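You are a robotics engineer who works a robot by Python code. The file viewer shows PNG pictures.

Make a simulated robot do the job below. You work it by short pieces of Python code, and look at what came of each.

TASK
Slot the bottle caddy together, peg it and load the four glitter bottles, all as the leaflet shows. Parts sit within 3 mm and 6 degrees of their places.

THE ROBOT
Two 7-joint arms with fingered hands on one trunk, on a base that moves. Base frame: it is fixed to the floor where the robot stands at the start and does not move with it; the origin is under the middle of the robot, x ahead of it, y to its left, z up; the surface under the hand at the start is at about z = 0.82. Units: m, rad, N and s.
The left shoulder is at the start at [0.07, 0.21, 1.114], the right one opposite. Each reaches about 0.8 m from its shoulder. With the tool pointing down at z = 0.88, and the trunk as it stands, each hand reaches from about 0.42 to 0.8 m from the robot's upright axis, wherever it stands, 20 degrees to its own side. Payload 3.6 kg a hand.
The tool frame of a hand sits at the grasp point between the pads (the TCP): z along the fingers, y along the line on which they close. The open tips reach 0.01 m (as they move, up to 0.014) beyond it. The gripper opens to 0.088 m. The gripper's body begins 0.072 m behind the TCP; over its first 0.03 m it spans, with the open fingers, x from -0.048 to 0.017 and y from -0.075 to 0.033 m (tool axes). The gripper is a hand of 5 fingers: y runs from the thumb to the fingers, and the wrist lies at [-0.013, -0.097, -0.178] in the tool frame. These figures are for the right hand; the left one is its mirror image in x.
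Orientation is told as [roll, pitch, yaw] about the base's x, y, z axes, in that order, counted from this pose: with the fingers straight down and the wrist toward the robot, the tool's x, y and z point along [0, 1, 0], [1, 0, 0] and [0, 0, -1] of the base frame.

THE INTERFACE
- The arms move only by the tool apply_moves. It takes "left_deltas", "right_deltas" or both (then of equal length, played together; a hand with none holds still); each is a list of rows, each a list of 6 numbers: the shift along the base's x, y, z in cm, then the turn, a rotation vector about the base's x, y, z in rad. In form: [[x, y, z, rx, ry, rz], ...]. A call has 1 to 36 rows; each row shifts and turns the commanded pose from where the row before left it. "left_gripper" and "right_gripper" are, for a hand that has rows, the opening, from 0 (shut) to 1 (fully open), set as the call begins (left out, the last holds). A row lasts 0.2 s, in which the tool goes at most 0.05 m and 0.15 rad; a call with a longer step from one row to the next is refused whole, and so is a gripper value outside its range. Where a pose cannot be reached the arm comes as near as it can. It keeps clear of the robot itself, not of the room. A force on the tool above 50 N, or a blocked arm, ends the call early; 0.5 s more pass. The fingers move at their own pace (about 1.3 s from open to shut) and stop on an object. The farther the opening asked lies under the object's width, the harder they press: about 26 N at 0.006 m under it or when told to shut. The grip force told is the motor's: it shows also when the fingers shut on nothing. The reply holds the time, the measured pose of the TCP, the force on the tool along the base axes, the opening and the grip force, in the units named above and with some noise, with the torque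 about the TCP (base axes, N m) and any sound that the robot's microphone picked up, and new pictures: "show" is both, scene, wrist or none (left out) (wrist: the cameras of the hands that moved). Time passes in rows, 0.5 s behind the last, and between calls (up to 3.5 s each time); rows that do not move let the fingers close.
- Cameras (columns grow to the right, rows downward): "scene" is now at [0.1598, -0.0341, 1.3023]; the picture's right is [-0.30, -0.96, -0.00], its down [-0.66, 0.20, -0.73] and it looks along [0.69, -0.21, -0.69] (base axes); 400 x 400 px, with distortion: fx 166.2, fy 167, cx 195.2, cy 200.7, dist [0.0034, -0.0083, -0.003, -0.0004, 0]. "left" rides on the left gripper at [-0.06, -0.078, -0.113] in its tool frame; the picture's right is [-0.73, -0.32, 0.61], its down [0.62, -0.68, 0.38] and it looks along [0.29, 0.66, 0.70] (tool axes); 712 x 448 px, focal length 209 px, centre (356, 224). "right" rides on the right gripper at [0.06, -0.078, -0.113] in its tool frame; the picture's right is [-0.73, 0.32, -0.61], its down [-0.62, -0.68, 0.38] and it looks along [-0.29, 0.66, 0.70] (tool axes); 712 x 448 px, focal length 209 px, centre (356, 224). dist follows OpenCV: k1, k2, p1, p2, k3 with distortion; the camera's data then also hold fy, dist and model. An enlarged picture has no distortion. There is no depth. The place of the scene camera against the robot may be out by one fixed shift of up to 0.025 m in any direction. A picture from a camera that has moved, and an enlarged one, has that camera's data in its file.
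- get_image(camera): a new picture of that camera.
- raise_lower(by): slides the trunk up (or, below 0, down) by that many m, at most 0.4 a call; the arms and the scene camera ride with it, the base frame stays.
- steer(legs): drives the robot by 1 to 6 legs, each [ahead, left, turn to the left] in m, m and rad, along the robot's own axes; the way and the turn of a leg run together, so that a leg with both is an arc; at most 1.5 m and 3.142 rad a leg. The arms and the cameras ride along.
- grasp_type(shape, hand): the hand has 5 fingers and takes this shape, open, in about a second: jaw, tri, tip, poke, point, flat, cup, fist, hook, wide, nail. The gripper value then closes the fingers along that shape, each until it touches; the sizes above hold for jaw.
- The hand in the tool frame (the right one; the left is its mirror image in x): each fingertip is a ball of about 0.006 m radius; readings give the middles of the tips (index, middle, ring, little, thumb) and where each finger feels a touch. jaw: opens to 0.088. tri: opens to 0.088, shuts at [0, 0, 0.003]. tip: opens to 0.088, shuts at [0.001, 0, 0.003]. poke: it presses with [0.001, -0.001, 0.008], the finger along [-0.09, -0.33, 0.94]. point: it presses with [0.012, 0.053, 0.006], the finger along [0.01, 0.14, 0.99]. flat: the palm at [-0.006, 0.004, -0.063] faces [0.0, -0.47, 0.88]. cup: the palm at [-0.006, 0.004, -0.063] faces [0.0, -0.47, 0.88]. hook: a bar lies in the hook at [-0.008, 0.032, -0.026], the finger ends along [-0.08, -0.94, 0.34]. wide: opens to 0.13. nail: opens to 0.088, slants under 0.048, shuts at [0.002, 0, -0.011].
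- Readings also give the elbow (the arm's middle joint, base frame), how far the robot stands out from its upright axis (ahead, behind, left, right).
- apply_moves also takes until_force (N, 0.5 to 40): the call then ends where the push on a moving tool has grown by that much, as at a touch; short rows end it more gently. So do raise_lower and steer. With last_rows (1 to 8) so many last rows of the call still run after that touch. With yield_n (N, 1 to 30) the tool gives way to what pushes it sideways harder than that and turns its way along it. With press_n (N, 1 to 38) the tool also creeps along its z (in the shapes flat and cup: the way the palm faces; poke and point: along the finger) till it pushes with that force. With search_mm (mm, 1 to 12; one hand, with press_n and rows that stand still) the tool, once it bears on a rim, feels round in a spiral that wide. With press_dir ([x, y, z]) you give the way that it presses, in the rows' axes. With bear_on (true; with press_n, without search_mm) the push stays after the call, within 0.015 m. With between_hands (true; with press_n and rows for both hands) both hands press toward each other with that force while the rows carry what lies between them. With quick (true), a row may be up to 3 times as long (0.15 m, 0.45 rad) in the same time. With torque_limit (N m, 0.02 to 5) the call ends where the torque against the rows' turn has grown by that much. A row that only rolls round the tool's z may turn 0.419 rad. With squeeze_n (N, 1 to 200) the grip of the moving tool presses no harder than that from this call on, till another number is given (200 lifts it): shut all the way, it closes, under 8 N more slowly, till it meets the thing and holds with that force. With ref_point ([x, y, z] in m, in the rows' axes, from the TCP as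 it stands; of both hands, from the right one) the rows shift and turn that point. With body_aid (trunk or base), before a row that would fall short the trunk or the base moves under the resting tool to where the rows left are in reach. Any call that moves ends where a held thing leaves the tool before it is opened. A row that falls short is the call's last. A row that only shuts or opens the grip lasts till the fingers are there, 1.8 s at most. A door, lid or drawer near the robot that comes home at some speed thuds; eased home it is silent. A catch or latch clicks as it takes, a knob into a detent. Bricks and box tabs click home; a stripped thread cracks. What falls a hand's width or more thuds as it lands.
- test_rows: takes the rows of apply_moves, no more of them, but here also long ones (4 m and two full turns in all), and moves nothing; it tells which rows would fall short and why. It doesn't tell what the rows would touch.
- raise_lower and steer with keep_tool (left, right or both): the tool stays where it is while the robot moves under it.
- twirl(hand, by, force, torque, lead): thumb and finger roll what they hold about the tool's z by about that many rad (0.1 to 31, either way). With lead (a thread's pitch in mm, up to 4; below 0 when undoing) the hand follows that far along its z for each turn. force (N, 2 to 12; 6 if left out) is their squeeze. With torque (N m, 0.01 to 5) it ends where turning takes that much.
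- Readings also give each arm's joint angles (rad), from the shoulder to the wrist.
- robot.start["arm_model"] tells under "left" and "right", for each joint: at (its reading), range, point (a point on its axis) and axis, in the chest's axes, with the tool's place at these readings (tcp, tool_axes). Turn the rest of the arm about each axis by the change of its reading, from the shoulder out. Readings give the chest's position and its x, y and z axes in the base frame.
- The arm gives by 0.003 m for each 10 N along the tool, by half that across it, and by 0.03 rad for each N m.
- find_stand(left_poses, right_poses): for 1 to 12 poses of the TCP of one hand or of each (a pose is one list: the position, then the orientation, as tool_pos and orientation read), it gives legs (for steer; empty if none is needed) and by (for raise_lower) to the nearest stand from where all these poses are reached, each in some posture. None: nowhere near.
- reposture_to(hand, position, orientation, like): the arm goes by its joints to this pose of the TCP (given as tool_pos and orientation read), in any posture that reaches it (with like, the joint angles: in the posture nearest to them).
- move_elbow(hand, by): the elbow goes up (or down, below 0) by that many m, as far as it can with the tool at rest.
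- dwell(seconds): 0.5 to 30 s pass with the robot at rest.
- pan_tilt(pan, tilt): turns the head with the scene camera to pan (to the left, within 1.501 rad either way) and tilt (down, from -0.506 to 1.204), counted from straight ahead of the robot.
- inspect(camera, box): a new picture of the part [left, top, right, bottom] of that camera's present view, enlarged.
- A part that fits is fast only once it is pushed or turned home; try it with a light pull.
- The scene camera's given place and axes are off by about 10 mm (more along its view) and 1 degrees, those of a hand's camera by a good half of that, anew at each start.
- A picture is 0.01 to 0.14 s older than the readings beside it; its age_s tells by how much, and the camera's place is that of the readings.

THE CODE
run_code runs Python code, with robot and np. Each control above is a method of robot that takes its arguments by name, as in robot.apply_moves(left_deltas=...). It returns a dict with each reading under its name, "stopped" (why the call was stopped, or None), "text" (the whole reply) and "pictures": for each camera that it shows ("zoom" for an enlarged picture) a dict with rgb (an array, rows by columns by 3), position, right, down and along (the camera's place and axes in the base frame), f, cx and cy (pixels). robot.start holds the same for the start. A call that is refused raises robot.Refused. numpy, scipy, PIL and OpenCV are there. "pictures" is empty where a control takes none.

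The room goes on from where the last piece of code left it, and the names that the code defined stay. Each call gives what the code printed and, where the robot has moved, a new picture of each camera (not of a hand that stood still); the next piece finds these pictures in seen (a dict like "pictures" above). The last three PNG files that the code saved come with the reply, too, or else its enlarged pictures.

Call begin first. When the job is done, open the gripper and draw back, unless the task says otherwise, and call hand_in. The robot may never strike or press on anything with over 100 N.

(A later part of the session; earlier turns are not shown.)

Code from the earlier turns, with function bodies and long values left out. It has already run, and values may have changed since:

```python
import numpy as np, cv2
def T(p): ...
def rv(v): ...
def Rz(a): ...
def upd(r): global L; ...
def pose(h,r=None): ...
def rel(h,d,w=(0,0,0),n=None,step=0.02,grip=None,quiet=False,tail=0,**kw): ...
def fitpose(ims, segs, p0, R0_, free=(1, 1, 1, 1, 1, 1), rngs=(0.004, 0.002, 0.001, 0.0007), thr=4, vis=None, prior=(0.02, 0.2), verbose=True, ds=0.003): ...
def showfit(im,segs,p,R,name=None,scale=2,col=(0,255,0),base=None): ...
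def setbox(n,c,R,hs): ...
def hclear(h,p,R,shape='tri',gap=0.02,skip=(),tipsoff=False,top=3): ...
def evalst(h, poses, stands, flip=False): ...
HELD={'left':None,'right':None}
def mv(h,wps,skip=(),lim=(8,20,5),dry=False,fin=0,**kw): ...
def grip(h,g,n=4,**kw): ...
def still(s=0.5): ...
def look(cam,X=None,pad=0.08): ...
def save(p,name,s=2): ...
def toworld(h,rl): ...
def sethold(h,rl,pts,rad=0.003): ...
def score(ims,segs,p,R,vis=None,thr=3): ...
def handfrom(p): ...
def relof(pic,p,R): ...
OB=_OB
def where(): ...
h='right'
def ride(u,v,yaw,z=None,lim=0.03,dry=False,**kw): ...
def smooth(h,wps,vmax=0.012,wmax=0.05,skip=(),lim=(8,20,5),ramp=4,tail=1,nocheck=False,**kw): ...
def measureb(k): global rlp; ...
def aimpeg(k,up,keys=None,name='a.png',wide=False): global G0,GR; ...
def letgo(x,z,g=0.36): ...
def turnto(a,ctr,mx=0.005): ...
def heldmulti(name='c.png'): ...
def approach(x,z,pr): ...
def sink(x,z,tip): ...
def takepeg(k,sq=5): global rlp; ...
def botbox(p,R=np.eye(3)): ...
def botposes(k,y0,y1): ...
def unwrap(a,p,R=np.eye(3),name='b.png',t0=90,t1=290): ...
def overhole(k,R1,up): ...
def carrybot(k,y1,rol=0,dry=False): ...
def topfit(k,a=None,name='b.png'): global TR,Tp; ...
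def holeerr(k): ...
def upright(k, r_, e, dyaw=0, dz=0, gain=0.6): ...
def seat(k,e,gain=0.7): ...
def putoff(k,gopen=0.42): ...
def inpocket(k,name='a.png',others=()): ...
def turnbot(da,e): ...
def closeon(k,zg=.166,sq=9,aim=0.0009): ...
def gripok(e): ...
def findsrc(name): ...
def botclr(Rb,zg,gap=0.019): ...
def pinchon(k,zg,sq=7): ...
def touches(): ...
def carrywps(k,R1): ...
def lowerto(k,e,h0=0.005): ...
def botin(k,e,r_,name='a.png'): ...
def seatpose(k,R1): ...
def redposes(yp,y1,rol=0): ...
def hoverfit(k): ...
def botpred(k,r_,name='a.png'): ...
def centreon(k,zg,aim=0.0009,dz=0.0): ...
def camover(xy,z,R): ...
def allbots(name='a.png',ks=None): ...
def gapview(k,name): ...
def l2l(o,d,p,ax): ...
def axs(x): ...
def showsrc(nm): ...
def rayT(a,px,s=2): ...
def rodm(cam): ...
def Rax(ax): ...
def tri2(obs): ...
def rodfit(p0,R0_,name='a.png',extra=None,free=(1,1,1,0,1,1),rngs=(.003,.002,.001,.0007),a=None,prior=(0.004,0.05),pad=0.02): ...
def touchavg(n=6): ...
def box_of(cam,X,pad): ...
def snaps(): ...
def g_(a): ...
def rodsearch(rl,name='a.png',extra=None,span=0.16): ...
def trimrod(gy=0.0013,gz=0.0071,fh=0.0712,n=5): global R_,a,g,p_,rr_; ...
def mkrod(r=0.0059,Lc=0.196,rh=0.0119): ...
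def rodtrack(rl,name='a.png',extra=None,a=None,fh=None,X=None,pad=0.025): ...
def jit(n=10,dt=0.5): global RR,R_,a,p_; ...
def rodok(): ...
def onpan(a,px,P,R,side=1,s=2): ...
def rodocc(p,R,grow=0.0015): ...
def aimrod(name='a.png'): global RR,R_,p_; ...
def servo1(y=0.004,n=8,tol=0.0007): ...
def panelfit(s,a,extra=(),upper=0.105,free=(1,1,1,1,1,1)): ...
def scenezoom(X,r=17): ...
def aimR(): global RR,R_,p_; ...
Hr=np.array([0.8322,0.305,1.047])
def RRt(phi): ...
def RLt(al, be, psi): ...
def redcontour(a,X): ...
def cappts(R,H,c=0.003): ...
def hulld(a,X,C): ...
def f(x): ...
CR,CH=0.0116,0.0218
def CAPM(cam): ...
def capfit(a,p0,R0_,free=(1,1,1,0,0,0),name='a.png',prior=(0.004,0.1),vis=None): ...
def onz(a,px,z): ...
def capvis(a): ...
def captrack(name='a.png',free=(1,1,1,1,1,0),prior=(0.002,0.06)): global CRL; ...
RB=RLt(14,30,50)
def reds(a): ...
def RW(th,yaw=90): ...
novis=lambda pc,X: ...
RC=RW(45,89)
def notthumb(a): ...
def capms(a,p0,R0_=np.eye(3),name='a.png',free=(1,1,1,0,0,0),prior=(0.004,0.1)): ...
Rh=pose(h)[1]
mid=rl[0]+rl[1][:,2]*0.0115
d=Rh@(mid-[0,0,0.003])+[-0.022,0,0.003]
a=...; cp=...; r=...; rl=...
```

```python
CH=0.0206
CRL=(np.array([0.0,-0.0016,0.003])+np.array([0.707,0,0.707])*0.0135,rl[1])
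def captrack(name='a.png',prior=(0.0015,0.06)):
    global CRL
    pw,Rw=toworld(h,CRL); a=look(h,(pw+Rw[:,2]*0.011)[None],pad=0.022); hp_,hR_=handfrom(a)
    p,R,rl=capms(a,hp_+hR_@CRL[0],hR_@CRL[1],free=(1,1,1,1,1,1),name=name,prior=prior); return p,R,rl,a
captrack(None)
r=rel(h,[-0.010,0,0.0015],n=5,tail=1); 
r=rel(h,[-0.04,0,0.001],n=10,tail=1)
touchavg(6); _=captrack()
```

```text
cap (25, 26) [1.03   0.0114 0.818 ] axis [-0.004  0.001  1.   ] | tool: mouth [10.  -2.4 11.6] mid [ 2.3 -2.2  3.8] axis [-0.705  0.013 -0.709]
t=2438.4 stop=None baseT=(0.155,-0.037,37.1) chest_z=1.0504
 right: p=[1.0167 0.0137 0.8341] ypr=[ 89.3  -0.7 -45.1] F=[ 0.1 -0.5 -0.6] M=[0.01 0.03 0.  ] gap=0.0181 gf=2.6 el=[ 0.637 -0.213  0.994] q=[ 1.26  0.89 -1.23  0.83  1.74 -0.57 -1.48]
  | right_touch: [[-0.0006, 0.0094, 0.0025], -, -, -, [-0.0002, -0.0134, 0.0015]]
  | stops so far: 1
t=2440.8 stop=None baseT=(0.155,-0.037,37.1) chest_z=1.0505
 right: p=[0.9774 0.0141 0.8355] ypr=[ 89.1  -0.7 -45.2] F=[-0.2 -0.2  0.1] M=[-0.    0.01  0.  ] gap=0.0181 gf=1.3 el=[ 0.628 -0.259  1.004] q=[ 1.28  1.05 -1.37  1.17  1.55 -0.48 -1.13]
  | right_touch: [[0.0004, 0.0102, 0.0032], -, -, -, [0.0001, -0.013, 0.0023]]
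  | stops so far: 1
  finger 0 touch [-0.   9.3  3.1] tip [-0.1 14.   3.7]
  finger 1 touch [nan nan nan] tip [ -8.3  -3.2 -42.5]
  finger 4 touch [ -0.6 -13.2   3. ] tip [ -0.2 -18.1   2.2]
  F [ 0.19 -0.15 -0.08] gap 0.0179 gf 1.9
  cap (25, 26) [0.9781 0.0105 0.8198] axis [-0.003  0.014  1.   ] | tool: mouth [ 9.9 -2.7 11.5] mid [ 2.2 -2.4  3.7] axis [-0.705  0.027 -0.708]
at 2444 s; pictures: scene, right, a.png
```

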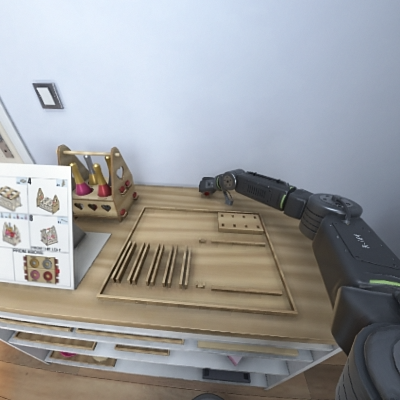

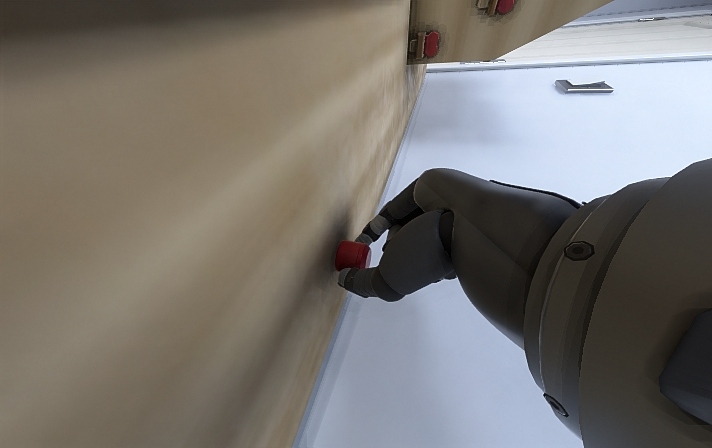

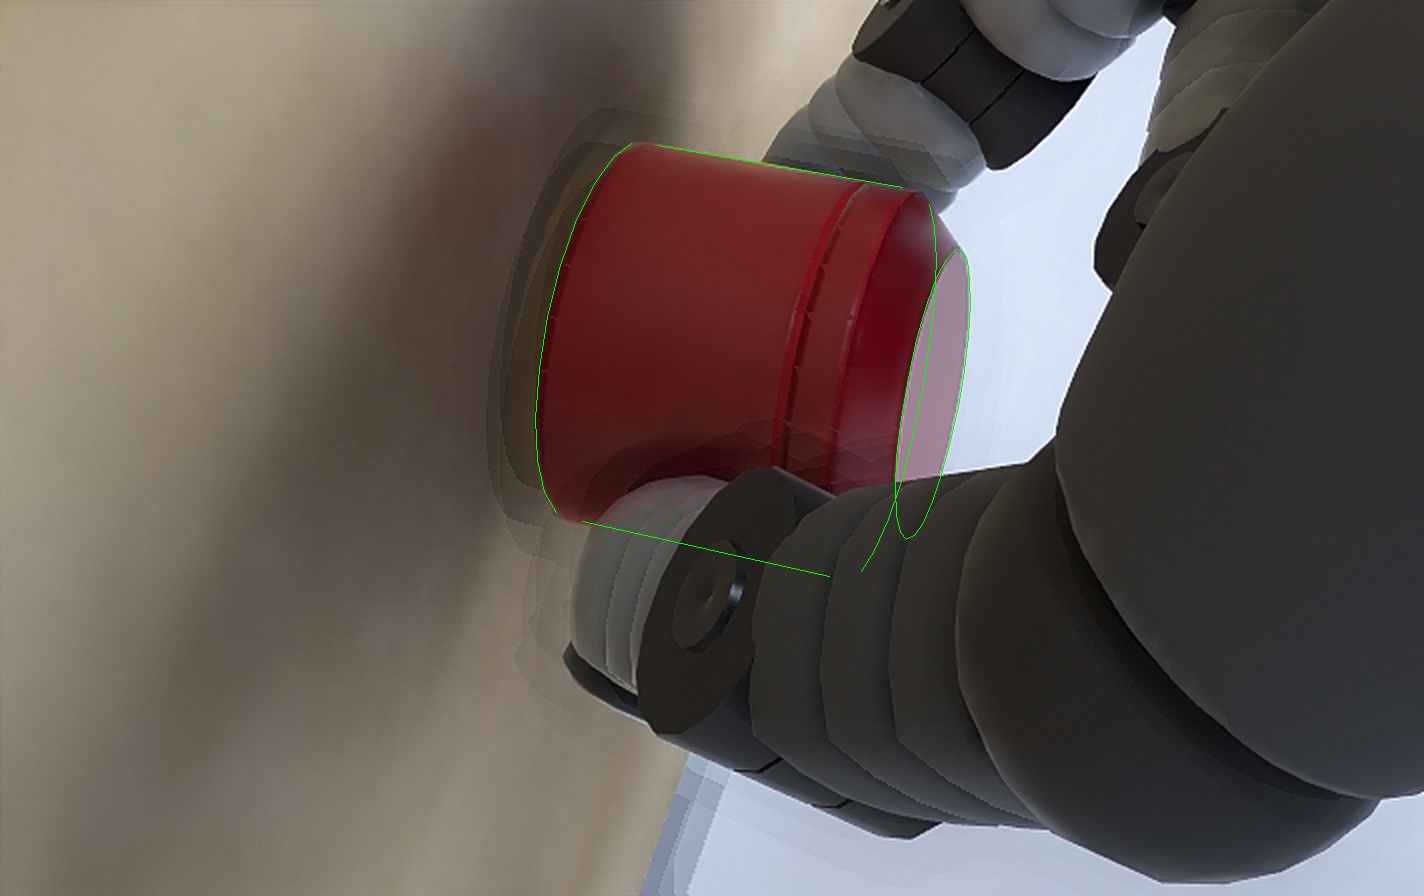

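```python
OB.pop('cap',None); CRL=_[2]; sethold(h,CRL,cappts(CR,CH)[::6],0.001)
smooth(h,(np.array([0.965,0.03,0.865]),RC),vmax=0.006,lim=(3,20,0))
print(touches())
smooth(h,(np.array([0.765,0.13,0.865]),RC),vmax=0.009,lim=(5,20,3))
print(touches())
smooth(h,(np.array([0.76,0.13,0.846]),RC),vmax=0.005,lim=(0,20,0))
touchavg(4); _=captrack()
```

```text
check {'hand': (17, 'block', 3), 'arm': (92, 'block'), 'held': (47, 'wall'), 'margin': 0.87, 'err': 0.0002, 'q': array([ 1.35,  1.06, -1.39,  1.25,  1.44, -0.54, -0.98])} 
[[0.0003, 0.0091, 0.0028], None, None, None, [-0.0001, -0.0133, 0.0034]]
check {'hand': (22, 'tray', 23), 'arm': (110, 'block'), 'held': (17, 'tray'), 'margin': 0.46, 'err': 0.0002, 'q': array([ 1.25,  1.04, -1.36,  2.01,  0.59, -0.96,  0.04])} 
[[0.0001, 0.0092, 0.0032], None, None, None, [0.0006, -0.0126, 0.0031]]
check {'hand': (3, 'tray', 23), 'arm': (97, 'rail'), 'held': (-1, 'tray'), 'margin': 0.46, 'err': 0.0001, 'q': array([ 1.21,  1.03, -1.37,  2.02,  0.53, -0.95,  0.08])} 
Traceback (most recent call last):
  File "code463", line 6, in <module>
    smooth(h,(np.array([0.76,0.13,0.846]),RC),vmax=0.005,lim=(0,20,0))
    ~~~~~~^^^^^^^^^^^^^^^^^^^^^^^^^^^^^^^^^^^^^^^^^^^^^^^^^^^^^^^^^^^^
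  File "code162", line 6, in smooth
    if c['hand'][0]<lim[0] or c['arm'][0]<lim[1] or c['held'][0]<lim[2] or 'every row' not in t: raise RuntimeError('move not made')
                                                                                                 ^^^^^^^^^^^^^^^^^^^^^^^^^^^^^^^^^^^
RuntimeError: move not made
at 2452 s; pictures: scene, right
```

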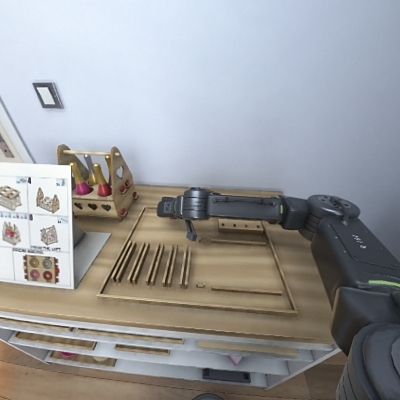

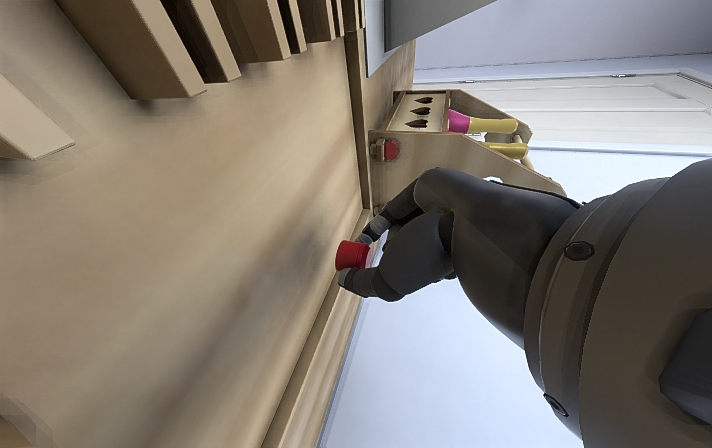

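```python
print(hclear(h,np.array([0.765,0.13,0.840]),RC,'tip',0.02,top=4))
r=rel(h,[0,0,-0.021],n=8,tail=2,until_force=1.5)
def holdtest(n=5,dt=4):
    for i in range(n):
        upd(robot.dwell(seconds=dt)); t=touches(); F=np.array(L[h+'_fingertips'])*1000
        print(' t',L['time'],'tips',F[0].round(1),F[4].round(1),'gf',L[h+'_gripper_force']); captrack(None)
holdtest(4)
grip(h,0.0,n=2,squeeze_n=4,quiet=True)
holdtest(5)
_=captrack()
```

```text
[(-3, 'tray', 23), (12, 'rail', 3), (106, 'block', 3), (136, 'tab0R', 21)]
t=2454.4 stop=None baseT=(0.155,-0.037,37.1) chest_z=1.0471
 right: p=[0.7658 0.1303 0.8432] ypr=[ 89.1  -0.6 -44.7] F=[ 0.4 -0.5  0.3] M=[ 0.01 -0.01  0.02] gap=0.0179 gf=1.8 el=[ 0.624 -0.257  0.995] q=[ 1.25  1.03 -1.41  2.    0.55 -0.92  0.08]
  | left_mean force: [0.04, -0.27, -0.12]
  | right_mean force: [0.53, -0.22, 0.21]
  | right_touch: [[0.0001, 0.0092, 0.0026], -, -, -, [-0.0006, -0.0132, 0.0031]]
  | stops so far: 1
 t 2458.4 tips [-0.1 14.   3.7] [  0.4 -18.    1.6] gf 2.1
  cap (24, 26) [0.767  0.1283 0.8296] axis [0.    0.016 1.   ] | tool: mouth [10.1 -2.9 11.2] mid [ 2.4 -2.7  3.3] axis [-0.703  0.026 -0.711]
 t 2462.4 tips [-0.1 14.   3.7] [  0.4 -18.    1.6] gf 2.2
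  cap (24, 26) [0.767  0.1283 0.8295] axis [0.    0.016 1.   ] | tool: mouth [10.1 -2.9 11.2] mid [ 2.4 -2.6  3.3] axis [-0.703  0.026 -0.711]
 t 2466.4 tips [-0.1 14.   3.7] [  0.4 -18.    1.6] gf 1.6
  cap (24, 26) [0.767  0.1283 0.8296] axis [0.001 0.017 1.   ] | tool: mouth [10.1 -2.9 11.1] mid [ 2.4 -2.7  3.3] axis [-0.703  0.026 -0.71 ]
 t 2470.4 tips [-0.1 14.   3.7] [  0.4 -18.    1.6] gf 1.9
  cap (24, 26) [0.767  0.1283 0.8295] axis [0.001 0.017 1.   ] | tool: mouth [10.1 -2.9 11.2] mid [ 2.4 -2.7  3.3] axis [-0.703  0.026 -0.71 ]
 t 2475.0 tips [ 0.5 13.4  3.6] [  0.5 -17.1   2.8] gf 4.9
  cap (22, 24) [0.7666 0.1284 0.8296] axis [ 0.005 -0.     1.   ] | tool: mouth [10.4 -2.8 10.8] mid [ 2.6 -2.7  3. ] axis [-0.707  0.009 -0.707]
 t 2479.0 tips [-1.  15.7  4.3] [  0.6 -16.2   2. ] gf 4.3
  cap (22, 25) [0.7664 0.1295 0.8295] axis [ 0.01  -0.006  1.   ] | tool: mouth [10.6 -1.7 10.7] mid [ 2.8 -1.7  3. ] axis [-0.71   0.003 -0.704]
 t 2483.0 tips [-0.5 13.6  3.9] [  0.4 -17.2   2.9] gf 4.0
  cap (23, 25) [0.7671 0.129  0.8296] axis [-0.003  0.024  1.   ] | tool: mouth [10.  -2.2 11.2] mid [ 2.3 -1.8  3.3] axis [-0.7    0.033 -0.713]
 t 2487.0 tips [-0.5 13.6  3.9] [  1.6 -16.4   3.3] gf 3.9
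  cap (21, 21) [0.7663 0.1287 0.8296] axis [-0.009 -0.019  1.   ] | tool: mouth [10.6 -2.5 10.6] mid [ 2.9 -2.6  2.7] axis [-0.697 -0.01  -0.717]
 t 2491.0 tips [-0.5 14.2  3.2] [  1.6 -17.3   2.7] gf 4.6
  cap (22, 23) [0.7663 0.1288 0.8293] axis [ 0.006 -0.015  1.   ] | tool: mouth [10.8 -2.4 10.9] mid [ 3.  -2.5  3.1] axis [-0.708 -0.005 -0.707]
  cap (21, 23) [0.7663 0.1288 0.8292] axis [ 0.011 -0.011  1.   ] | tool: mouth [10.8 -2.5 10.9] mid [ 3.  -2.5  3.1] axis [-0.711 -0.001 -0.703]
at 2491 s; pictures: scene, right, a.png
```

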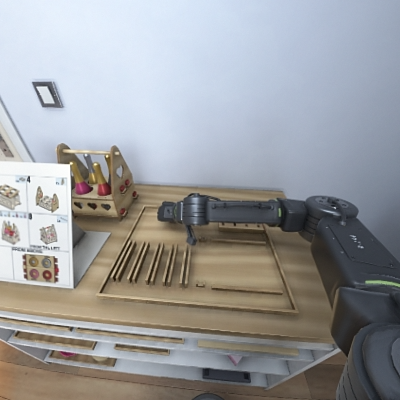

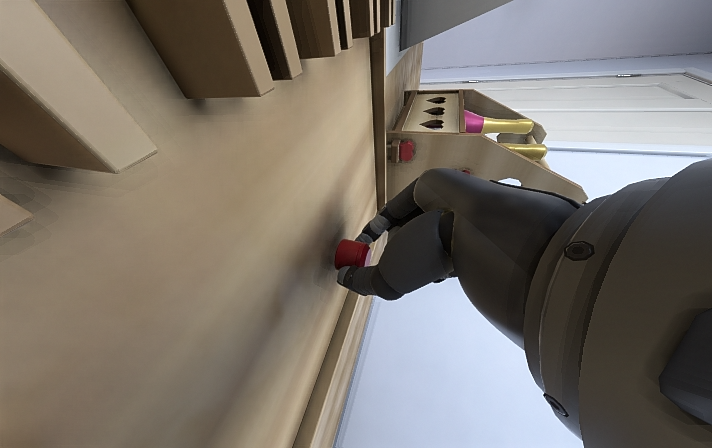

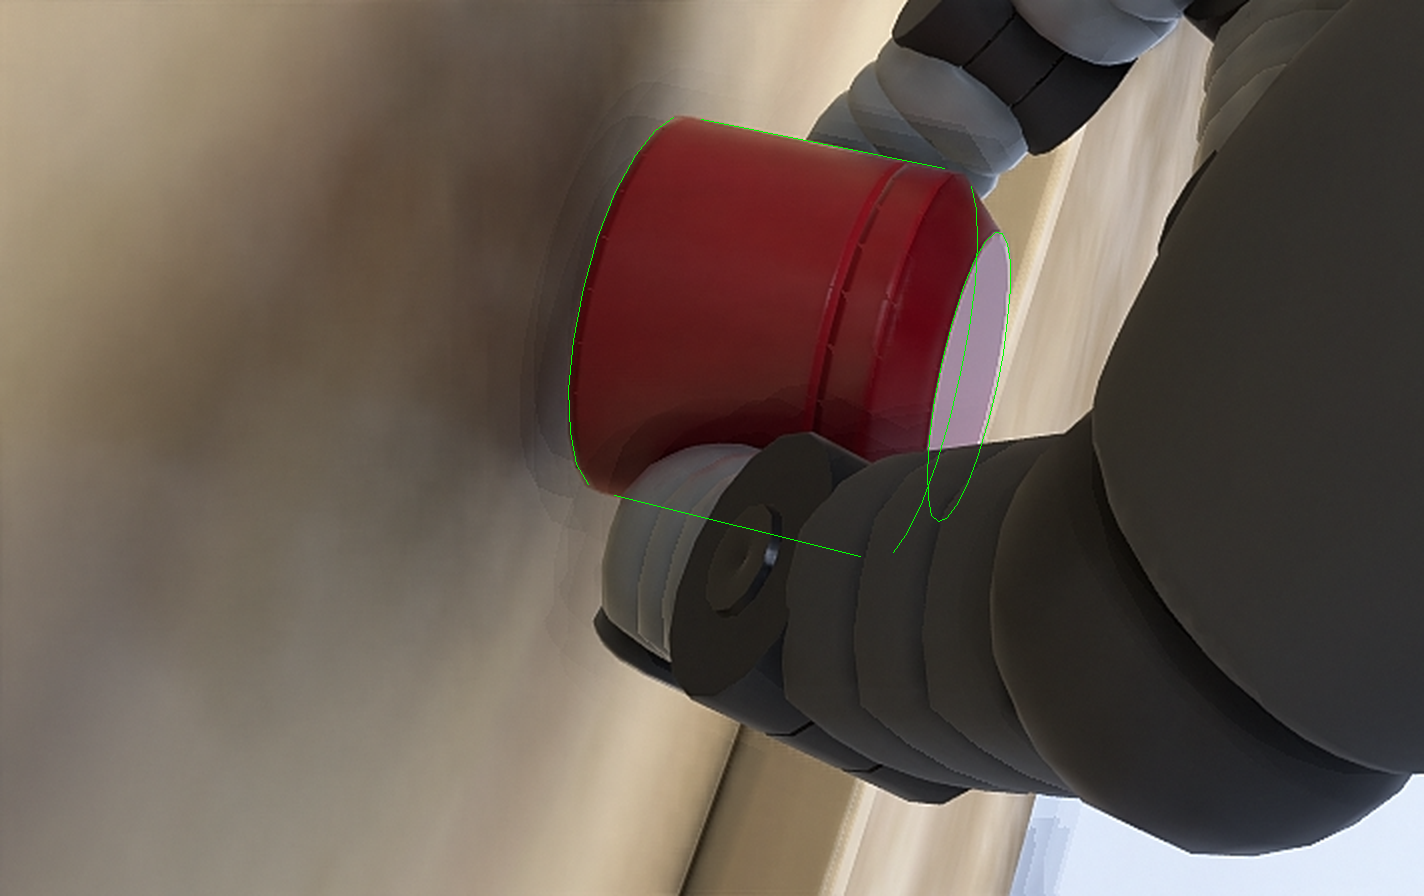

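```python
grip(h,0.0,n=2,squeeze_n=2,quiet=True)
r=rel(h,[0,0,-0.006],n=12,tail=2,until_force=0.8)
_=captrack(None)
def RT45(yaw,th=45): return Rz(yaw-90)@RW(th,90)
def RI(phi,th=45): # cap mouth toward +v; phi: wrist side turned up
    return RRt(phi)@rv([0,-np.radians(th),0])
print(RI(0).round(2),(RI(0)@[.707,0,.707]).round(2),(RT45(90)@[.707,0,.707]).round(2))
st=[(0.171,0.35,0,z) for z in(1.15,1.22,1.28,1.34)]+[(0.167,0.30,8,z) for z in(1.15,1.22,1.28,1.34)]
ps=[(np.array([0.766,0.129,0.84]),RT45(y)) for y in(45,60,75,90)]+[(Hr,RI(p)) for p in(-30,-15,0,15,30)]
sc,mg,cl,Q=evalst(h,ps,st)
for i,s in enumerate(st): print(s,(sc[i]*1000).round())
print(Q[2].round(2))
for p,R in ps: print(hclear(h,p,R,'tip',0.02,skip=('tray','rod')))
```

```text
t=2495.3 stop=stopped in row 14 (right hand): the force on the tool changed by as much as was asked; the commanded pose now lies on the row's line, as far along as the tool got baseT=(0.155,-0.037,37.1) chest_z=1.0471
 right: p=[0.766  0.1317 0.8393] ypr=[ 89.1  -0.6 -44.7] F=[ 0.5 -0.3  1.6] M=[ 0.01 -0.01  0.02] gap=0.0177 gf=2.1 el=[ 0.627 -0.26   0.991] q=[ 1.24  1.03 -1.41  1.99  0.53 -0.92  0.09]
  | left_mean force: [0.34, 0.0, 0.29]
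  | right_mean force: [-0.01, -0.02, 0.78]
  | right_touch: [[0.0, 0.0099, 0.002], -, -, -, [0.0002, -0.0118, 0.0024]]
  | stops so far: 1
  | stopped in row 14 (right hand): the force on the tool changed by as much as was asked; the commanded pose now lies on the row's line, as far along as the tool got
  cap (23, 24) [0.7666 0.1276 0.8236] axis [-0.009  0.007  1.   ] | tool: mouth [ 9.7 -2.3 10.8] mid [ 2.  -2.1  2.9] axis [-0.697  0.016 -0.717]
[[ 0.    1.    0.  ]
 [ 0.71  0.    0.71]
 [ 0.71  0.   -0.71]] [ 0.  1. -0.] [ 0.  0. -1.]
(0.171, 0.35, 0, 1.15) [38. 40. 44. 45. 50. 50. 50. 50. 40.]
(0.171, 0.35, 0, 1.22) [50. 50. 35. 49. 50. 50. 50. 50. 49.]
(0.171, 0.35, 0, 1.28) [50. 50. 24. 50. 44. 49. 50. 50. 50.]
(0.171, 0.35, 0, 1.34) [50. 49. 21. 50. 13. 36. 50. 50. 37.]
(0.167, 0.3, 8, 1.15) [29. 29. 35. 31. 47. 50. 50. 50. 50.]
(0.167, 0.3, 8, 1.22) [44. 45. 44. 23. 50. 50. 50. 50. 50.]
(0.167, 0.3, 8, 1.28) [50. 50. 36. 24. 50. 50. 50. 50. 50.]
(0.167, 0.3, 8, 1.34) [50. 50. 47. 44. 43. 49. 50. 50. 50.]
[[ 0.94  0.72 -1.66  1.48 -0.13 -0.75  0.69]
 [ 1.13  0.76 -1.96  1.47 -0.33 -0.48  0.92]
 [ 1.15  0.79 -1.99  1.39 -0.9  -0.2   1.34]
 [ 0.62  0.76 -1.03  1.25  1.91 -0.43 -2.14]
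 [ 0.66  0.45 -0.71  1.47  0.82 -0.37  0.59]
 [ 1.01  0.6  -1.18  1.44  0.91 -0.4   1.07]
 [ 1.06  0.54 -1.1   1.33  1.21 -0.67  0.91]
 [ 1.26  0.49 -1.34  1.14  1.58 -0.79  0.87]
 [ 1.54  0.34 -1.88  0.84  2.32 -0.86  0.66]]
[(79, 'rail', 3), (120, 'tab0R', 9), (125, 'pin1', 9)]
[(43, 'rail', 3), (128, 'tab0R', 9), (133, 'block', 17)]
[(16, 'rail', 3), (128, 'block', 0), (133, 'tab0R', 21)]
[(14, 'rail', 3), (103, 'block', 3), (137, 'tab0R', 21)]
[(6, 'ER', 23), (54, 'leaf', 3), (54, 'red', 39)]
[(6, 'ER', 23), (54, 'red', 39), (59, 'silver', 23)]
[(6, 'ER', 23), (55, 'red', 39), (57, 'silver', 23)]
[(6, 'ER', 23), (55, 'silver', 23), (57, 'red', 39)]
[(6, 'ER', 23), (55, 'silver', 23), (59, 'red', 39)]
at 2495 s; pictures: scene, right, 3948_zoom.png
```

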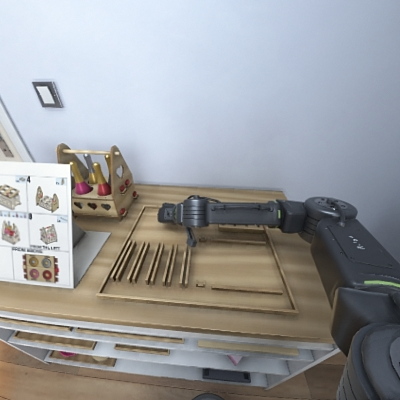

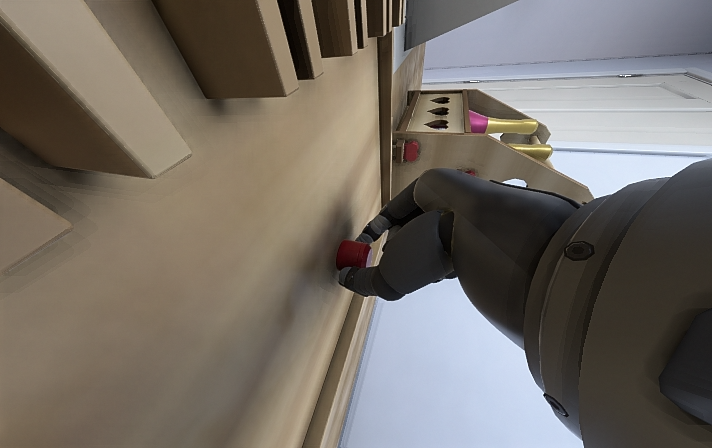

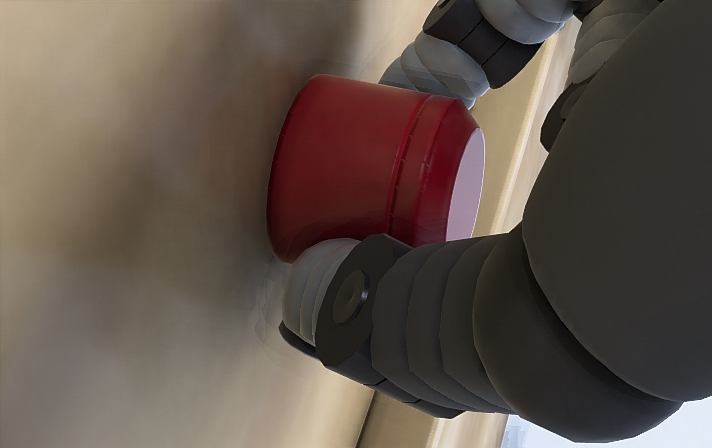

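```python
r=rel(h,[0,0,0.0003],n=1,tail=2,quiet=True)
r=grip(h,0.4,n=5); HELD[h]=None
a=look(h,np.array([[0.766,0.128,0.835]]),pad=0.03); cp,cR,rl=capms(a,np.array([0.7666,0.1285,0.8245]),name=None)
r=rel(h,[-0.015,0,0.035],n=6,until_force=2)
setbox('cap',cp+[0,0,0.011],np.eye(3),np.array([0.012,0.012,0.011]))
ride(*where(),z=1.27)
mv(h,(np.array([0.74,0.10,1.09]),RT45(80,35)))
ride(0.171,0.35,0,1.27)
print(where(),pose(h))
```

```text
t=2498.5 stop=None baseT=(0.155,-0.037,37.1) chest_z=1.0471
 right: p=[0.7662 0.1306 0.8387] ypr=[ 89.1  -0.6 -44.7] F=[-0.2  0.6  0.1] M=[-0.01  0.02 -0.01] gap=0.0344 gf=0.1 el=[ 0.627 -0.26   0.991] q=[ 1.24  1.03 -1.41  1.99  0.54 -0.92  0.09]
  | left_mean force: [-0.17, -0.05, 0.19]
  | right_mean force: [0.11, 0.03, 0.13]
  | stops so far: 1
  cap (35, 40) [0.7668 0.1288 0.8235] axis [0. 0. 1.] | tool: mouth [10.2 -2.6 11.1] mid [ 2.4 -2.5  3.3] axis [-0.704  0.01  -0.71 ]
t=2500.5 stop=None baseT=(0.155,-0.037,37.1) chest_z=1.0471
 right: p=[0.752  0.1297 0.8736] ypr=[ 89.3  -0.6 -44.6] F=[0.1 0.5 1. ] M=[-0.03 -0.03 -0.01] gap=0.0344 gf=0.1 el=[ 0.626 -0.256  1.005] q=[ 1.3   1.04 -1.38  2.07  0.61 -1.    0.07]
  | stops so far: 1
ride ((0.018890797356063724, 'cap'), ('z', 't', 'r'))
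Traceback (most recent call last):
  File "code466", line 6, in <module>
    ride(*where(),z=1.27)
    ~~~~^^^^^^^^^^^^^^^^^
  File "code105", line 18, in ride
    if best[0][0]<lim: raise RuntimeError('ride not made')
                       ^^^^^^^^^^^^^^^^^^^^^^^^^^^^^^^^^^^
RuntimeError: ride not made
at 2501 s; pictures: scene, right, 3953_zoom.png
```

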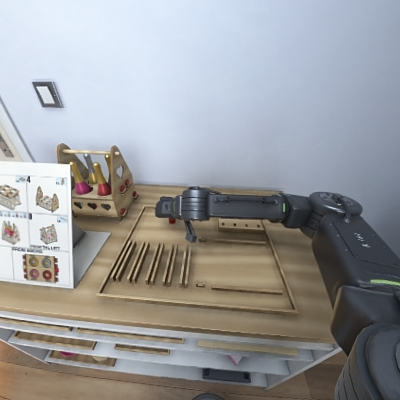

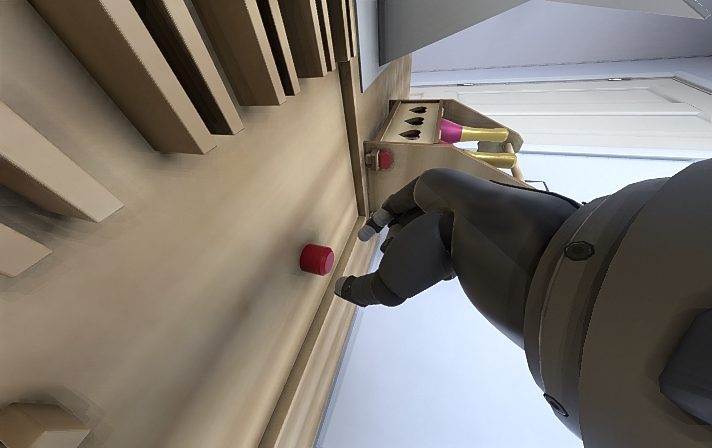

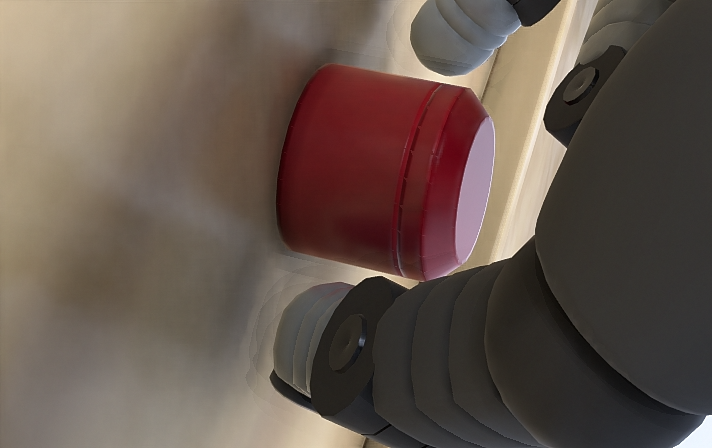

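```python
ride(*where(),z=1.27,lim=0.015)
mv(h,(np.array([0.74,0.10,1.09]),RT45(80,35)))
ride(0.171,0.35,0,1.27)
upd(robot.pan_tilt(pan=0.0,tilt=0.6))
print(where(),pose(h))
RP=RT45(45,40)
mv(h,[(cp+[-0.04,0.02,0.07],RP)],dry=True)
```

```text
ride ((0.018890797356063724, 'cap'), ('z', 't', 'r'))
t=2503.9 stop=None baseT=(0.155,-0.037,37.1) chest_z=1.2702
 right: p=[0.751  0.1299 1.0966] ypr=[ 89.3  -0.6 -44.6] F=[ 0.1 -0.2 -0.2] M=[-0.02 -0.04  0.02] gap=0.0344 gf=0.1 el=[ 0.629 -0.259  1.227] q=[ 1.3   1.04 -1.38  2.07  0.61 -1.    0.07]
  | stops so far: 1
check {'hand': (163, 'rod', 22), 'arm': (286, 'leaf'), 'held': (999,), 'margin': 0.3, 'err': 0.0001, 'q': array([ 1.3 ,  1.09, -1.35,  2.11,  0.74, -1.12,  0.2 ])} 
t=2504.8 stop=None baseT=(0.155,-0.037,37.1) chest_z=1.2703
 right: p=[0.7401 0.0998 1.0902] ypr=[ 79.8   0.  -35.2] F=[ 0.8 -0.4 -0.6] M=[ 0.01  0.04 -0.04] gap=0.0344 gf=0.0 el=[ 0.621 -0.275  1.23 ] q=[ 1.3   1.09 -1.34  2.11  0.73 -1.12  0.2 ]
  | stops so far: 1
  arm clear (300, 'leaf')
ride ((0.12, 'block'), ('z', 'r', 't'))
t=2509.9 stop=None baseT=(0.175,0.347,-0.5) chest_z=1.2712
 right: p=[0.724  0.1081 1.0911] ypr=[ 42.8   0.1 -35.3] F=[-0.5  0.7  0.2] M=[ 0.01 -0.03 -0.01] gap=0.0344 gf=0.1 el=[ 0.404 -0.119  1.233] q=[ 1.3   1.09 -1.34  2.11  0.73 -1.13  0.2 ]
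  | stops so far: 1
(np.float64(0.17499874968655477), np.float64(0.34679816552015175), np.float64(-0.5156620156177414)) (array([0.723 , 0.1073, 1.0897]), array([[-0.5546,  0.7337,  0.3926],
       [ 0.5989,  0.6794, -0.4239],
       [-0.5778,  0.    , -0.8162]]))
check {'hand': (43, 'cap', 23), 'arm': (129, 'leaf'), 'held': (999,), 'margin': 0.3, 'err': 0.0002, 'q': array([ 0.92,  0.84, -1.5 ,  1.83,  0.08, -0.93,  0.48])}
at 2511 s; pictures: scene, right, left
```

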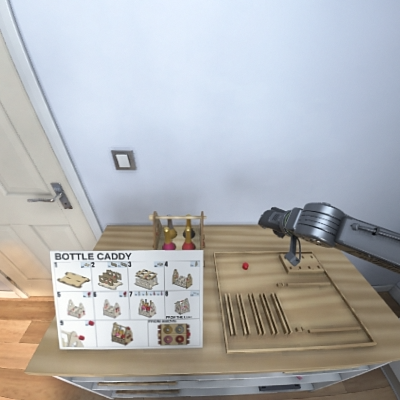

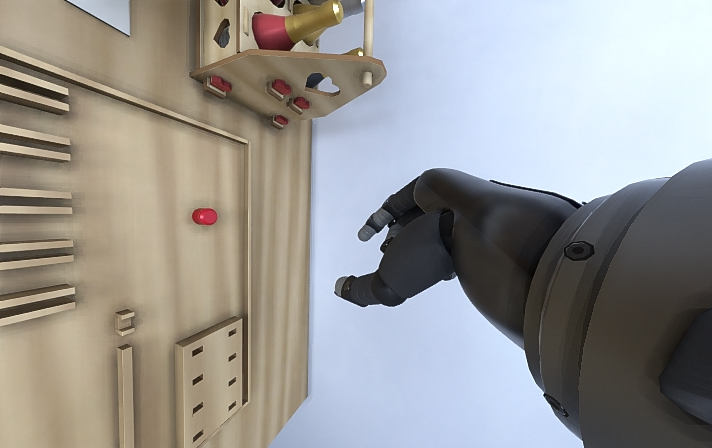

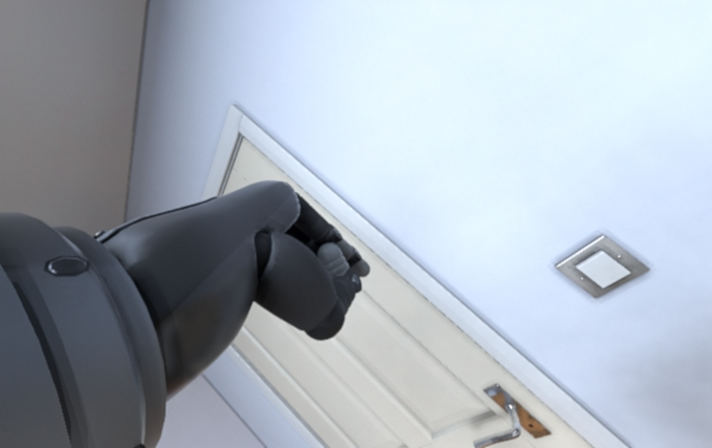

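```python
mv('left',[(np.array([0.76,0.62,1.25]),RLt(15,40,40))])
mv('left',[(np.array([0.828,0.562,1.056]),RB)])
mv('left',[(np.array([0.8285,0.541,1.0485]),RB)],until_force=2)
mv(h,[(cp+[-0.035,0.03,0.06],RP)])
still(0.5); a=look(h,(cp+[0,0,0.01])[None],pad=0.03); cp,cR,rl=capms(a,cp)
save(scenezoom(np.array([0.83,0.53,1.05]),r=14),'b.png')
```

```text
check {'hand': (167, 'leaf', 41), 'arm': (269, 'leaf'), 'held': (999,), 'margin': 0.09, 'err': 0.0002, 'q': array([ 2.12,  1.09, -1.88,  1.64,  1.75, -1.12,  1.72])} 
t=2514.8 stop=None baseT=(0.175,0.347,-0.5) chest_z=1.2716
 left: p=[0.7589 0.6203 1.2505] ypr=[ 43.4  29.6 -42.3] F=[ 0.4 -0.8  0.6] M=[-0.    0.03  0.  ] gap=0.0 gf=0.1 el=[0.39 0.82 1.35] q=[ 2.13  1.09 -1.9   1.64  1.75 -1.11  1.72]
  | stops so far: 1
  arm clear (270, 'leaf')
check {'hand': (27, 'head', 42), 'arm': (95, 'leaf'), 'held': (999,), 'margin': 0.33, 'err': 0.0002, 'q': array([ 1.67,  0.85, -1.95,  1.37,  1.83, -0.65,  1.75])} 
t=2517.0 stop=None baseT=(0.175,0.347,-0.5) chest_z=1.2674
 left: p=[0.8301 0.5624 1.0548] ypr=[ 44.8  41.3 -48. ] F=[-0.4 -0.1 -0.7] M=[-0.04  0.02  0.01] gap=0.0 gf=0.1 el=[0.465 0.771 1.281] q=[ 1.68  0.85 -1.96  1.38  1.83 -0.64  1.75]
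  | stops so far: 1
  arm clear (94, 'leaf')
check {'hand': (6, 'head', 42), 'arm': (89, 'leaf'), 'held': (999,), 'margin': 0.58, 'err': 0.0001, 'q': array([ 1.69,  0.81, -1.99,  1.41,  1.79, -0.61,  1.84])} 
Traceback (most recent call last):
  File "code468", line 3, in <module>
    mv('left',[(np.array([0.8285,0.541,1.0485]),RB)],until_force=2)
    ~~^^^^^^^^^^^^^^^^^^^^^^^^^^^^^^^^^^^^^^^^^^^^^^^^^^^^^^^^^^^^^
RuntimeError: move not made
at 2517 s; pictures: scene, left
```

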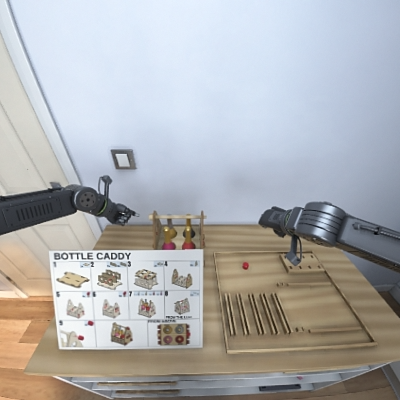

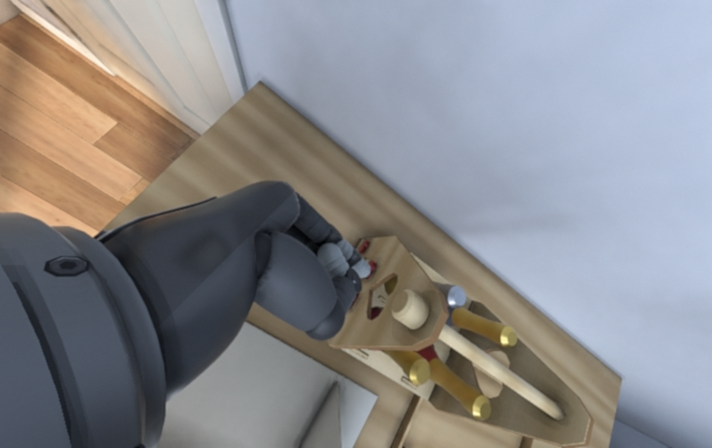

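```python
mv('left',[(np.array([0.8285,0.541,1.0485]),RB)],until_force=2,skip=('head',))
mv(h,[(cp+[-0.035,0.03,0.06],RP)])
still(0.5); a=look(h,(cp+[0,0,0.01])[None],pad=0.03); cp,cR,rl=capms(a,cp)
save(scenezoom(np.array([0.83,0.53,1.05]),r=14),'b.png')
```

```text
check {'hand': (22, 'EL', 42), 'arm': (89, 'leaf'), 'held': (999,), 'margin': 0.58, 'err': 0.0001, 'q': array([ 1.69,  0.81, -1.99,  1.41,  1.79, -0.61,  1.84])} 
t=2518.8 stop=None baseT=(0.175,0.347,-0.5) chest_z=1.2674
 left: p=[0.8286 0.5394 1.0498] ypr=[ 44.7  41.7 -48.5] F=[ 0.1 -0.6  0.2] M=[-0.    0.01 -0.01] gap=0.0 gf=0.1 el=[0.475 0.765 1.28 ] q=[ 1.68  0.82 -1.98  1.4   1.78 -0.61  1.84]
  | stops so far: 1
  arm clear (88, 'leaf')
check {'hand': (40, 'cap', 23), 'arm': (117, 'leaf'), 'held': (999,), 'margin': 0.29, 'err': 0.0002, 'q': array([ 0.92,  0.8 , -1.51,  1.8 ,  0.07, -0.93,  0.49])} 
t=2521.7 stop=None baseT=(0.175,0.347,-0.5) chest_z=1.2721
 right: p=[0.732  0.1579 0.883 ] ypr=[ 44.9   0.1 -40. ] F=[0.2 1.1 0.1] M=[-0.03  0.02 -0.02] gap=0.0344 gf=0.0 el=[ 0.429 -0.064  1.125] q=[ 0.91  0.8  -1.5   1.78  0.06 -0.93  0.49]
  | stops so far: 1
  arm clear (117, 'leaf')
  cap (41, 54) [0.764  0.1296 0.8248] axis [0. 0. 1.] | tool: mouth [ 4.9  3.6 72. ] mid [-2.1  3.6 63.6] axis [-0.643 -0.002 -0.766]
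at 2522 s; pictures: scene, right, left, a.png, b.png
```

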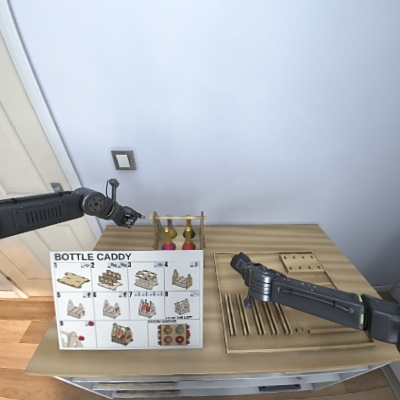

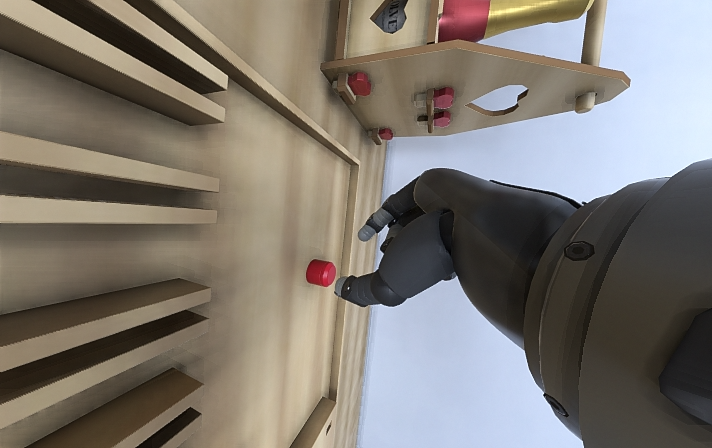

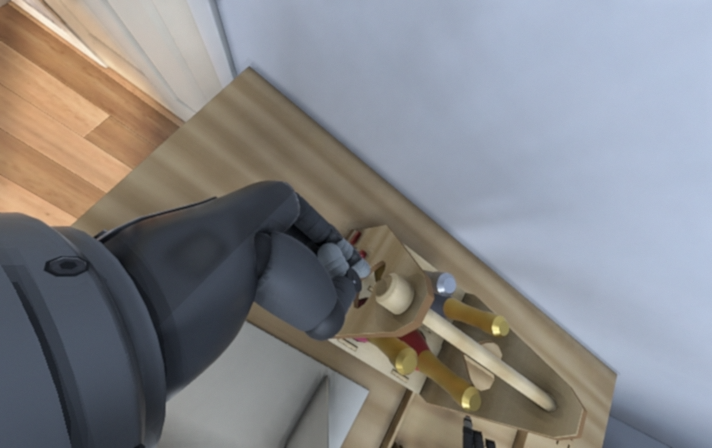

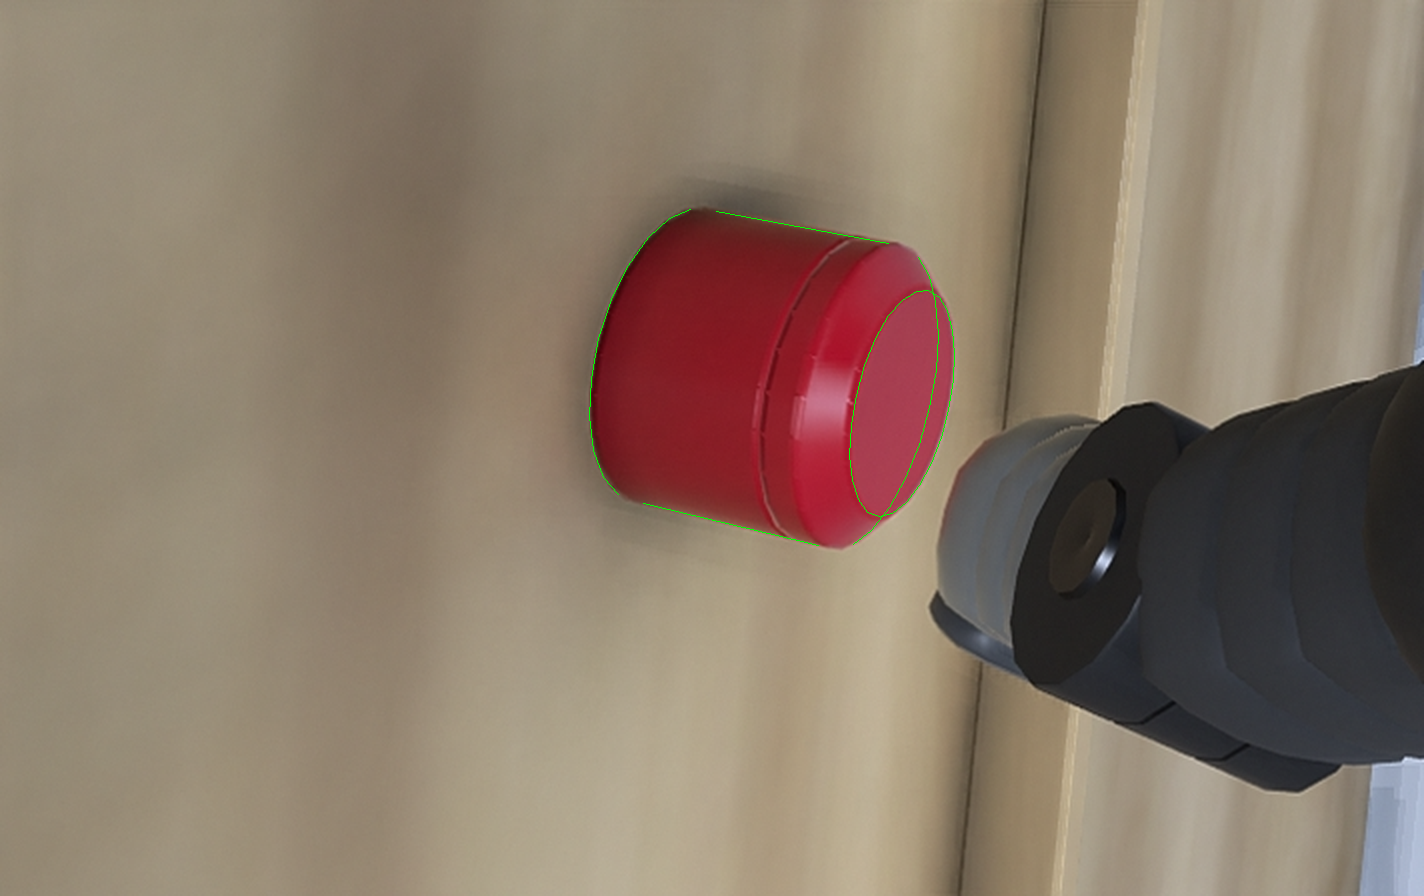

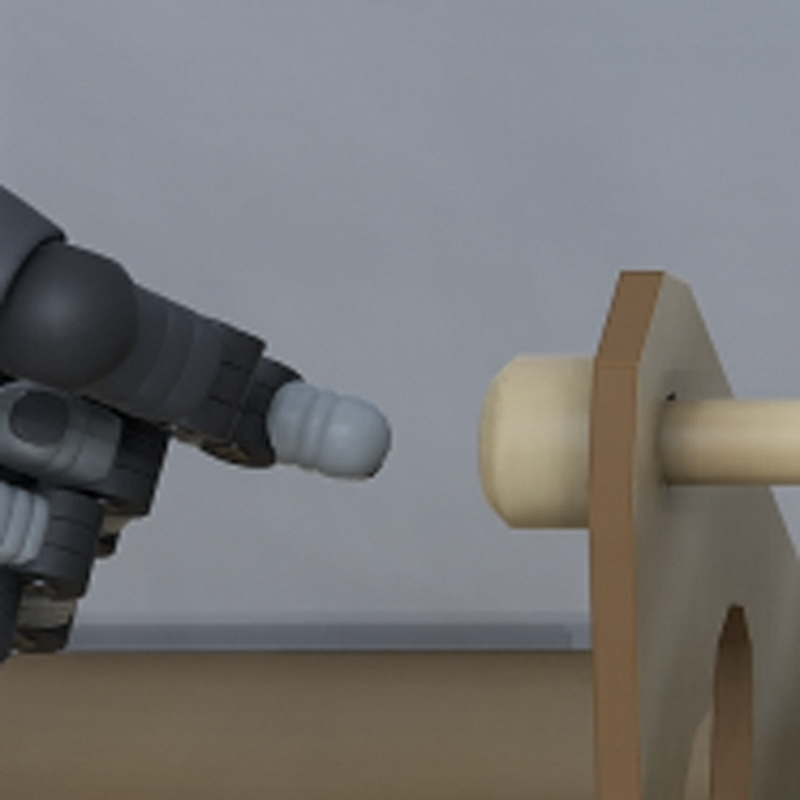

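```python
def capd(rl,hh=0.0125): return pose(h)[1]@(rl[0]+rl[1][:,2]*hh-[0,-0.0008,0.0033])
d=capd(rl); print(d)
r=rel(h,d+[0,0,0.004]-pose(h)[1][:,2]*0.006,n=10,tail=3,until_force=1.5)
still(0.5); a=look(h,(cp+[0,0,0.01])[None],pad=0.03); cp,cR,rl=capms(a,cp,name='b.png')
d=capd(rl); print(d); assert np.linalg.norm(d)<0.014
r=rel(h,d,n=5,tail=3,until_force=1.5)
still(0.5); a=look(h,(cp+[0,0,0.01])[None],pad=0.03); cp,cR,rl=capms(a,cp); print(capd(rl),touches())
```

```text
[ 0.0316 -0.0256 -0.0433]
t=2524.9 stop=None baseT=(0.175,0.347,-0.5) chest_z=1.2721
 right: p=[0.762  0.1353 0.8492] ypr=[ 44.9   0.1 -40. ] F=[ 0.2 -0.5 -0.9] M=[0.01 0.03 0.  ] gap=0.0344 gf=0.1 el=[ 0.434 -0.053  1.117] q=[ 0.88  0.75 -1.49  1.57  0.04 -0.76  0.49]
  | left_mean force: [-0.35, 0.09, 0.12]
  | right_mean force: [0.09, -0.1, -0.21]
  | stops so far: 1
  cap (41, 51) [0.7655 0.1296 0.8225] axis [0. 0. 1.] | tool: mouth [10.8 -0.9 23. ] mid [ 3.8 -0.9 14.5] axis [-0.642 -0.004 -0.766]
[ 0.003  -0.0032 -0.0095]
t=2527.2 stop=None baseT=(0.175,0.347,-0.5) chest_z=1.2721
 right: p=[0.7651 0.1324 0.8388] ypr=[ 44.9   0.1 -40. ] F=[ 0.1  0.4 -0.7] M=[-0.    0.03 -0.07] gap=0.0344 gf=0.0 el=[ 0.436 -0.046  1.113] q=[ 0.87  0.74 -1.49  1.52  0.02 -0.73  0.5 ]
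  | left_mean force: [0.18, 0.03, -0.22]
  | right_mean force: [0.28, -0.15, -0.14]
  | stops so far: 1
  cap (34, 40) [0.7654 0.13   0.8237] axis [0. 0. 1.] | tool: mouth [ 7.8 -1.1 12.6] mid [ 0.7 -1.2  4.2] axis [-0.642 -0.005 -0.767]
[-0.0003 -0.0003  0.0004] [None, None, None, None, None]
at 2528 s; pictures: scene, right, b.png, a.png
```

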